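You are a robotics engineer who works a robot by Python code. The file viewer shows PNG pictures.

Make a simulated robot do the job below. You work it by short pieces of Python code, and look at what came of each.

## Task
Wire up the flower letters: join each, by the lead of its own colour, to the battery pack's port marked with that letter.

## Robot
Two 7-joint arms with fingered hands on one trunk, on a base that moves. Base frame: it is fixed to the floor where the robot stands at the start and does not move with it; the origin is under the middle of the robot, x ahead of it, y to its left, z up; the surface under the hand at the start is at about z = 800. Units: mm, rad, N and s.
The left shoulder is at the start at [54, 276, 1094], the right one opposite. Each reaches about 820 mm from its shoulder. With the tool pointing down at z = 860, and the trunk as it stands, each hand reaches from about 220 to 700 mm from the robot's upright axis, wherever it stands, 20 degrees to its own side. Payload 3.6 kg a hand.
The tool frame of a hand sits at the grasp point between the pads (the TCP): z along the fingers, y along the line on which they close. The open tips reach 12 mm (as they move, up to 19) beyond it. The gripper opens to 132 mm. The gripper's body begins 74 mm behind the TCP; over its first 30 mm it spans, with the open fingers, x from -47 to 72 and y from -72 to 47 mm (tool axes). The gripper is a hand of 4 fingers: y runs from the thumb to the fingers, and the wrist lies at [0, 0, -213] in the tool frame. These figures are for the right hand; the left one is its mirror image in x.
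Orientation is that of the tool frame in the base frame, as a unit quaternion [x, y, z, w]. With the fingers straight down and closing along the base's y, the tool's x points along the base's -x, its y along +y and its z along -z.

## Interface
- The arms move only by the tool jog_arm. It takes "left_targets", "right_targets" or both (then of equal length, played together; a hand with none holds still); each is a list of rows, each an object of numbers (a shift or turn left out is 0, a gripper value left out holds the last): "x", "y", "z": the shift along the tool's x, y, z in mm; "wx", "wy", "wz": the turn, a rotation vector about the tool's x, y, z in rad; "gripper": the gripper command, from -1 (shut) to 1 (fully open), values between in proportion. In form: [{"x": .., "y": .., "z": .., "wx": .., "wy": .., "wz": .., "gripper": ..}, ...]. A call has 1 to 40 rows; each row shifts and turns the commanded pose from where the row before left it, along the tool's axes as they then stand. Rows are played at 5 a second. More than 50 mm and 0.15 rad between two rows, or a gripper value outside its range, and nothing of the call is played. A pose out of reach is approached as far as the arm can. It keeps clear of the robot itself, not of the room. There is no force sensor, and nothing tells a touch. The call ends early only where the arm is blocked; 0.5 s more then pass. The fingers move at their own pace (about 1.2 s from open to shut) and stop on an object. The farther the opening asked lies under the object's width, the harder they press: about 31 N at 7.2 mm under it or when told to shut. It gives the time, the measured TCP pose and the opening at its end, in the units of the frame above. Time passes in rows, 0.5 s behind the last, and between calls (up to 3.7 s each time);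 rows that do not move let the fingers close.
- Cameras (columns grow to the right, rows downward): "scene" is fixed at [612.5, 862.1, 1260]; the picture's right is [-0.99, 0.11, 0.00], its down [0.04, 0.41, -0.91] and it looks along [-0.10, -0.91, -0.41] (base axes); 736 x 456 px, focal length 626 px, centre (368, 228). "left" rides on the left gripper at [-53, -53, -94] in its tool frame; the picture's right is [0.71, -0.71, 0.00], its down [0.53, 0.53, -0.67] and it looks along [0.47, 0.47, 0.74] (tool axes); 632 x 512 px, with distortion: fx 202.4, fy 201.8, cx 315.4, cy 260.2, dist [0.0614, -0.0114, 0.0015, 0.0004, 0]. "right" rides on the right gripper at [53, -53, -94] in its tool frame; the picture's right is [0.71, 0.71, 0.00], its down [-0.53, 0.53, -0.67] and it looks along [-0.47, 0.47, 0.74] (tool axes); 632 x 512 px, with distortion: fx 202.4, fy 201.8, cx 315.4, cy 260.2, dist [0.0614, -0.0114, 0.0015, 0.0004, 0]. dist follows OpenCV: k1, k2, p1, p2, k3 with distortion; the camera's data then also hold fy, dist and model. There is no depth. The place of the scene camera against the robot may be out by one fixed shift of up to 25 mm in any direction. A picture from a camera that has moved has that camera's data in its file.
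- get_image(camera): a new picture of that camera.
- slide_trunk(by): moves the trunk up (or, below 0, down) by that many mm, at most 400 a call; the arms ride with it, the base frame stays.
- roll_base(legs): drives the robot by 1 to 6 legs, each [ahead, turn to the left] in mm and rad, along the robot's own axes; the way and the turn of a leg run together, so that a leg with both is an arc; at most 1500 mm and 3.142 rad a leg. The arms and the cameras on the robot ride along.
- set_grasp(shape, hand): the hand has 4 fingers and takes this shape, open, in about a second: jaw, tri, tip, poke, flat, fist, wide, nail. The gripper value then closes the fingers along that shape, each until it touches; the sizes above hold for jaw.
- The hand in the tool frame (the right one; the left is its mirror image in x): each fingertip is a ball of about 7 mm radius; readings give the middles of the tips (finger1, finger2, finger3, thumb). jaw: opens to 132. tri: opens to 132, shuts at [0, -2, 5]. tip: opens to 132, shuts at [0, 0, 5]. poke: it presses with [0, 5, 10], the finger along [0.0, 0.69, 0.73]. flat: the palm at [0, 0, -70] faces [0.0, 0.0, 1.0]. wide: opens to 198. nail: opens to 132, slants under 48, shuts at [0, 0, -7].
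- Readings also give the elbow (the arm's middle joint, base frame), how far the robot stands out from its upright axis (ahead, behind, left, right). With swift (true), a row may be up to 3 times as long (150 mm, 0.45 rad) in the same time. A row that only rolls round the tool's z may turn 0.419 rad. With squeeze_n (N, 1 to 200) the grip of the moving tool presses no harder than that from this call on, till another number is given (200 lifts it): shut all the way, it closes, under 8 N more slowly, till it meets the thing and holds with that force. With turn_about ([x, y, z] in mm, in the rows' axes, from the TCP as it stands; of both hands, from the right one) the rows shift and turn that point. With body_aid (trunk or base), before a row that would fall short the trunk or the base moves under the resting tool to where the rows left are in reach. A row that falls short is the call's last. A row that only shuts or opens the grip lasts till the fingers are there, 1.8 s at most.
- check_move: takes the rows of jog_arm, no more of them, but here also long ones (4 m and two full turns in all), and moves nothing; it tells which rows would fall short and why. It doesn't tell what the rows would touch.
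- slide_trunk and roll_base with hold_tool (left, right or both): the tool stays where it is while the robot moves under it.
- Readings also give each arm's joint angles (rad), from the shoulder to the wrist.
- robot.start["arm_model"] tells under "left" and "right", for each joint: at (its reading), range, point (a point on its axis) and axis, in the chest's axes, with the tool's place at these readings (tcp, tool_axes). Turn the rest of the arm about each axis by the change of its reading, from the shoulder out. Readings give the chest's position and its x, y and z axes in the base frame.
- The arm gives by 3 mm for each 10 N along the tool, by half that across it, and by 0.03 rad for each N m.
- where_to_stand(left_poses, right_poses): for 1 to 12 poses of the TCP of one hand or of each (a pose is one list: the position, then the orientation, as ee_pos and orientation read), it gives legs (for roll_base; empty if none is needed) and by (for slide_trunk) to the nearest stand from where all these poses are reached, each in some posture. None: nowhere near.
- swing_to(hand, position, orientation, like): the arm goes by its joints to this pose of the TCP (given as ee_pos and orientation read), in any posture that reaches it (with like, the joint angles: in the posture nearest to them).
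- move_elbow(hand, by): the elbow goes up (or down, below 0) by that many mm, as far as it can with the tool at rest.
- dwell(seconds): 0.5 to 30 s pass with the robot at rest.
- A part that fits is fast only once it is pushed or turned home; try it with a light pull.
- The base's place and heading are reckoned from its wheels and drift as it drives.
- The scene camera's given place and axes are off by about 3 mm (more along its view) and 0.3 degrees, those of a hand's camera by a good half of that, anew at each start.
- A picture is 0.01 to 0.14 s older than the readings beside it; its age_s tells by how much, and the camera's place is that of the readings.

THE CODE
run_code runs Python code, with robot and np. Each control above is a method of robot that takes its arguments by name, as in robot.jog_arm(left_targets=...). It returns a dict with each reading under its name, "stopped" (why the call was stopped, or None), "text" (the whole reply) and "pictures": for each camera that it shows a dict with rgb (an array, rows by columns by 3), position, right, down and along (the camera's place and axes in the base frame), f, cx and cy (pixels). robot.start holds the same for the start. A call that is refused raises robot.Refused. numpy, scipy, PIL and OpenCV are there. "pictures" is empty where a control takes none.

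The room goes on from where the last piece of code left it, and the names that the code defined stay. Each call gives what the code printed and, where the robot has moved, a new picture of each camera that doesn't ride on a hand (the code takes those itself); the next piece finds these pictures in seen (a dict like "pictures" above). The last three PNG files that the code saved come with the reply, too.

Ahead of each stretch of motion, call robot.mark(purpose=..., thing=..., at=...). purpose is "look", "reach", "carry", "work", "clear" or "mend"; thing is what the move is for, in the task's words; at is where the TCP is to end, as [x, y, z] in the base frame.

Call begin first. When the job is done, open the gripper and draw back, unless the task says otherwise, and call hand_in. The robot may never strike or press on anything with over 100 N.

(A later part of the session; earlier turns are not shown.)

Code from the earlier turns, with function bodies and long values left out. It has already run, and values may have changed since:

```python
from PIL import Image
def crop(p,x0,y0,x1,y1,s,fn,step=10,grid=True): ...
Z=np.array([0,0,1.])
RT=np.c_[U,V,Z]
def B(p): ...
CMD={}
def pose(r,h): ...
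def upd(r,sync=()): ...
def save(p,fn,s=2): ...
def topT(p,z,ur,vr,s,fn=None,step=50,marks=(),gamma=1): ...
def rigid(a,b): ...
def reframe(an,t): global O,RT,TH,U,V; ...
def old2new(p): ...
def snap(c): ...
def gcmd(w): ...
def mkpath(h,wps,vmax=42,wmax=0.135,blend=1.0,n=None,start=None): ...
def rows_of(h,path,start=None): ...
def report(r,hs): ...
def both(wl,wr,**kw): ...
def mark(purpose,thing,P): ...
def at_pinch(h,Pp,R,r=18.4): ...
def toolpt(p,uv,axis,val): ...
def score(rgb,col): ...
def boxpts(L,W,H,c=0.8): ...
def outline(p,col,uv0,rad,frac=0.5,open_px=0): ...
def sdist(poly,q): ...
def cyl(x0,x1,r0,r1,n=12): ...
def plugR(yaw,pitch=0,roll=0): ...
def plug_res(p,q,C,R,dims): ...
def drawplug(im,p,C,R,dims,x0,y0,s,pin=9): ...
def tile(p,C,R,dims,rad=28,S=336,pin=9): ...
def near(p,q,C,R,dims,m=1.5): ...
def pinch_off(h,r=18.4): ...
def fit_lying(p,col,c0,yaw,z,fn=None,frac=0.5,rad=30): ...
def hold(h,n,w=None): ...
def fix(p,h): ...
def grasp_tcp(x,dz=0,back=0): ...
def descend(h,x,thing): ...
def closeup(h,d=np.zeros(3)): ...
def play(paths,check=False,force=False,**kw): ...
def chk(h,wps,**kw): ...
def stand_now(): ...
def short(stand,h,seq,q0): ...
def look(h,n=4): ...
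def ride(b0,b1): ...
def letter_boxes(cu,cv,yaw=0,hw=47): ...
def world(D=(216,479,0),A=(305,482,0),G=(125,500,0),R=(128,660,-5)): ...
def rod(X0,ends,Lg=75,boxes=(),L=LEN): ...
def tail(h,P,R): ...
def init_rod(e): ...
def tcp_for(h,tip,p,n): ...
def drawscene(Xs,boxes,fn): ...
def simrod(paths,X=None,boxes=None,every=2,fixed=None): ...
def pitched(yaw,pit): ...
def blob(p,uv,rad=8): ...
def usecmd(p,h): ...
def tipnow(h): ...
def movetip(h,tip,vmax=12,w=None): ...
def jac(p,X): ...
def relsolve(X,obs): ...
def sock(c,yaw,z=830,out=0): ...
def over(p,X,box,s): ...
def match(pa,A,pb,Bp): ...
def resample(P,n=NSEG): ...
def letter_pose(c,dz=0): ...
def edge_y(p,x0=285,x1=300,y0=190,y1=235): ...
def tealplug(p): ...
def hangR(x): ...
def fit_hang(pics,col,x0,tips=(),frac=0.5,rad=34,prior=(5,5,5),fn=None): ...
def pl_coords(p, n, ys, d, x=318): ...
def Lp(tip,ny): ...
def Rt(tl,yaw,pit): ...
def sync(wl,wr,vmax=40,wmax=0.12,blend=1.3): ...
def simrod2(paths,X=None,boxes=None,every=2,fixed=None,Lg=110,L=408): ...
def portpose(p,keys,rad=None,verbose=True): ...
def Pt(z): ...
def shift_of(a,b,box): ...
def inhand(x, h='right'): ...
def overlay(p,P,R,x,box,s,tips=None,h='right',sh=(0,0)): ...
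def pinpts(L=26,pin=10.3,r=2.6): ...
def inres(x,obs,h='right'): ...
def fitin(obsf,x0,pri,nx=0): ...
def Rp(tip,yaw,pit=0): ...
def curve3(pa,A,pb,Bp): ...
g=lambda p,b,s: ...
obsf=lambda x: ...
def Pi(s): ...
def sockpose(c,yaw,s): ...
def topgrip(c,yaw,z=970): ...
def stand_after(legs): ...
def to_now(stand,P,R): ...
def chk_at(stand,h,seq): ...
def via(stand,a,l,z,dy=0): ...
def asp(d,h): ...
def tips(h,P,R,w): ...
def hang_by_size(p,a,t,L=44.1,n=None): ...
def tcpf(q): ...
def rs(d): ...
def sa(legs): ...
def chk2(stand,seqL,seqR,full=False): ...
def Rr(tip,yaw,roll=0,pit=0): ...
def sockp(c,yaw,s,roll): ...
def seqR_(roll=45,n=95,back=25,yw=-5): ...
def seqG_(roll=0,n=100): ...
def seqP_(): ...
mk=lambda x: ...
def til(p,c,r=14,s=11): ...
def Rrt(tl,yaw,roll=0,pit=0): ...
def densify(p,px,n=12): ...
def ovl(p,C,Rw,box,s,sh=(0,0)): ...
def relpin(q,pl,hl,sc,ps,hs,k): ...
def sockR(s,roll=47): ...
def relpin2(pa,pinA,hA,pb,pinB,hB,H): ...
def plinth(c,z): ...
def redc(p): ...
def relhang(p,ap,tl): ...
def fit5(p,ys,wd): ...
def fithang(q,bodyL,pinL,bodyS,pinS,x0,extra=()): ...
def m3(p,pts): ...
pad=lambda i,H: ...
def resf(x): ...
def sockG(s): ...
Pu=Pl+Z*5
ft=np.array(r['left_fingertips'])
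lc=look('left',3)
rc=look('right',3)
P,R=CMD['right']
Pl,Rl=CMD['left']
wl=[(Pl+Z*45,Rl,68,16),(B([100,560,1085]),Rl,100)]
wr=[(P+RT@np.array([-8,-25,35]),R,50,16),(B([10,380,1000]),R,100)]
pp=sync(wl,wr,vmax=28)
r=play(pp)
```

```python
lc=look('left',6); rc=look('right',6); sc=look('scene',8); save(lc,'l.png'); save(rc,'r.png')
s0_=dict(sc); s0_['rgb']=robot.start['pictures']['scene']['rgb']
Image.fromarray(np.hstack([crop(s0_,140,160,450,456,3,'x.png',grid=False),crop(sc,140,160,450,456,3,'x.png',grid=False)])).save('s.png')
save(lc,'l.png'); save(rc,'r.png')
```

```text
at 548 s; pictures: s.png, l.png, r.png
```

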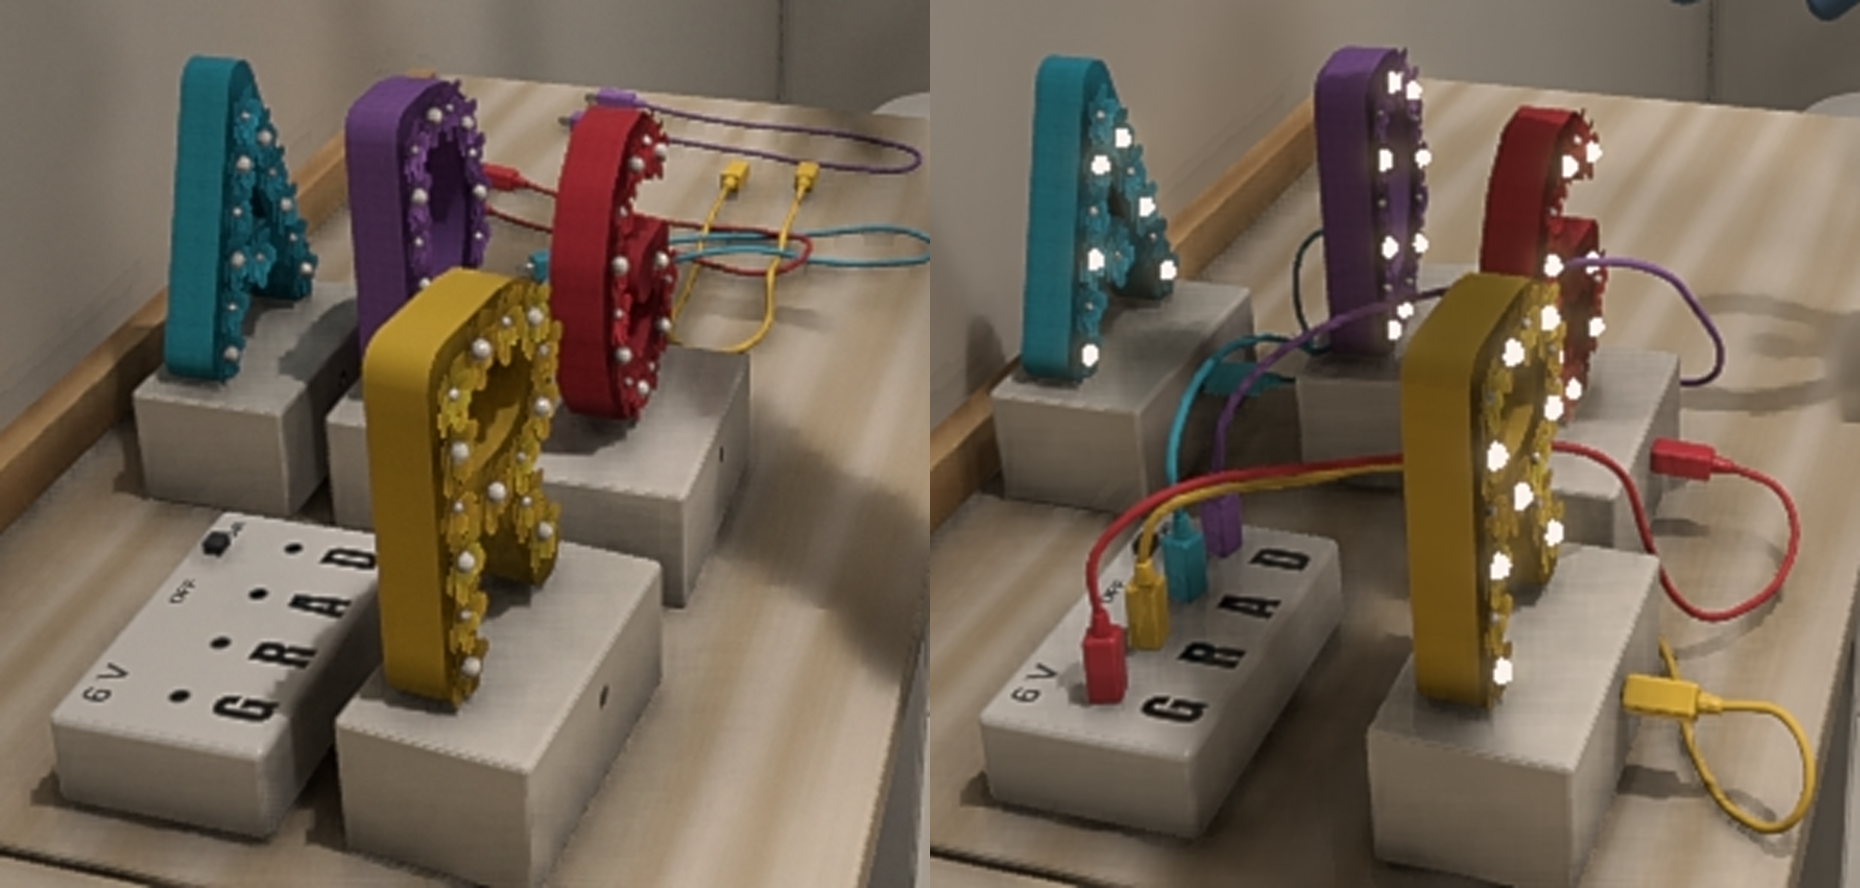

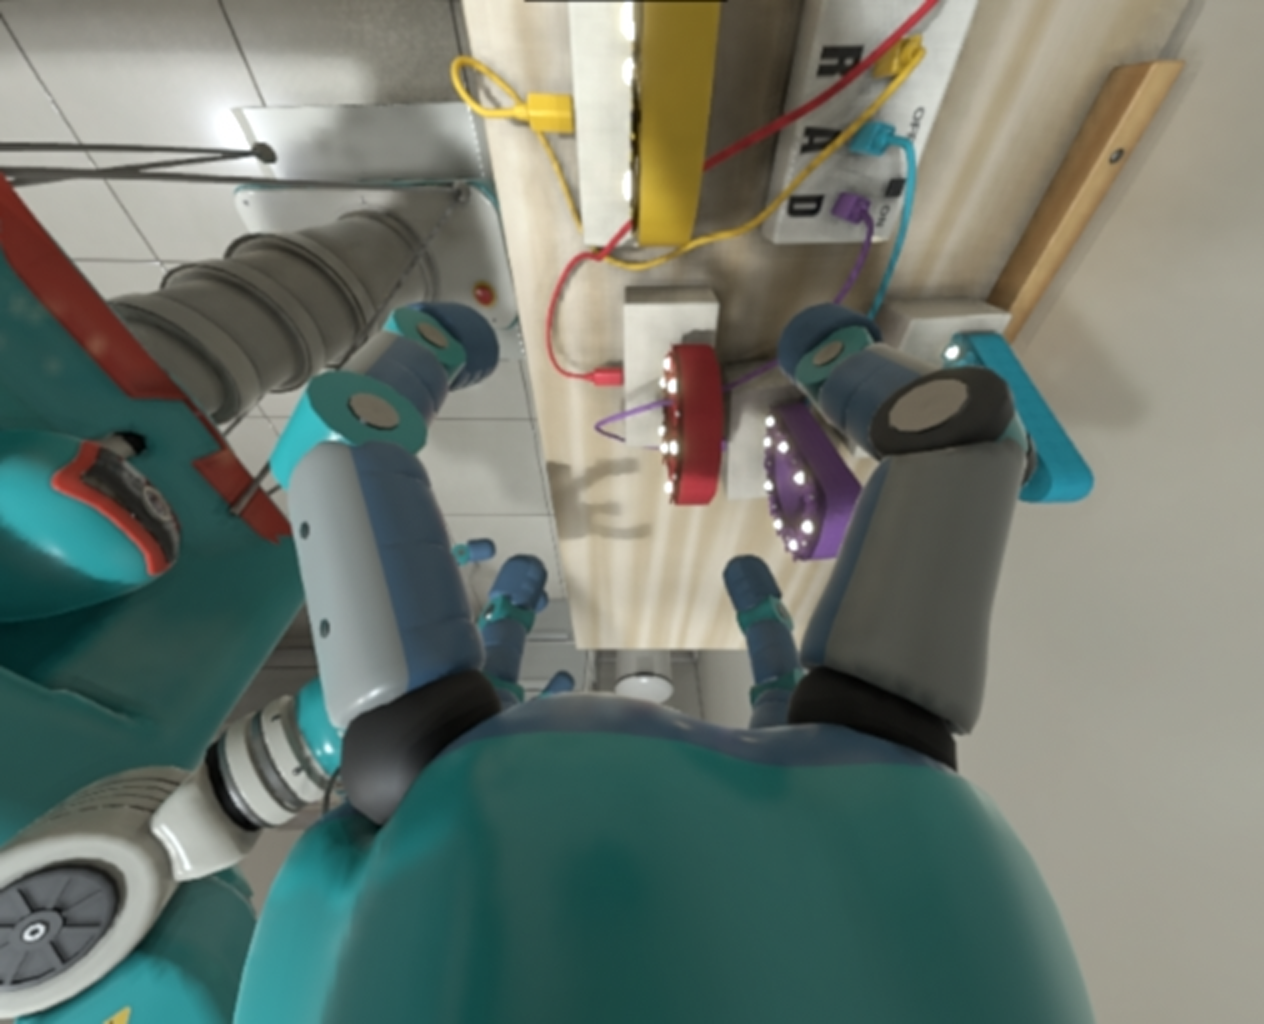

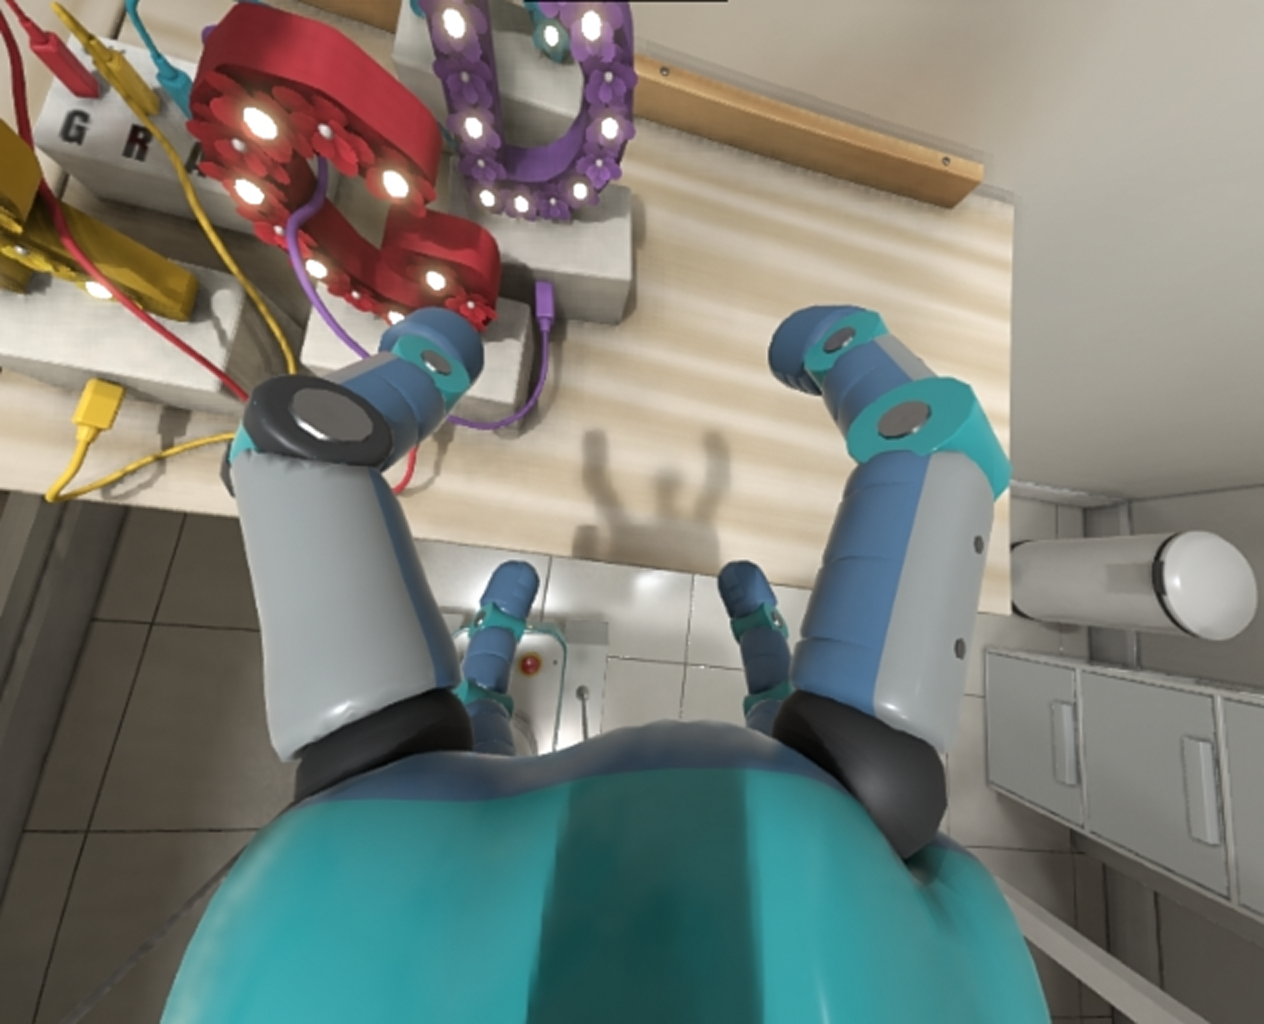

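Request:
hand_in()

```text
Handed in.
```

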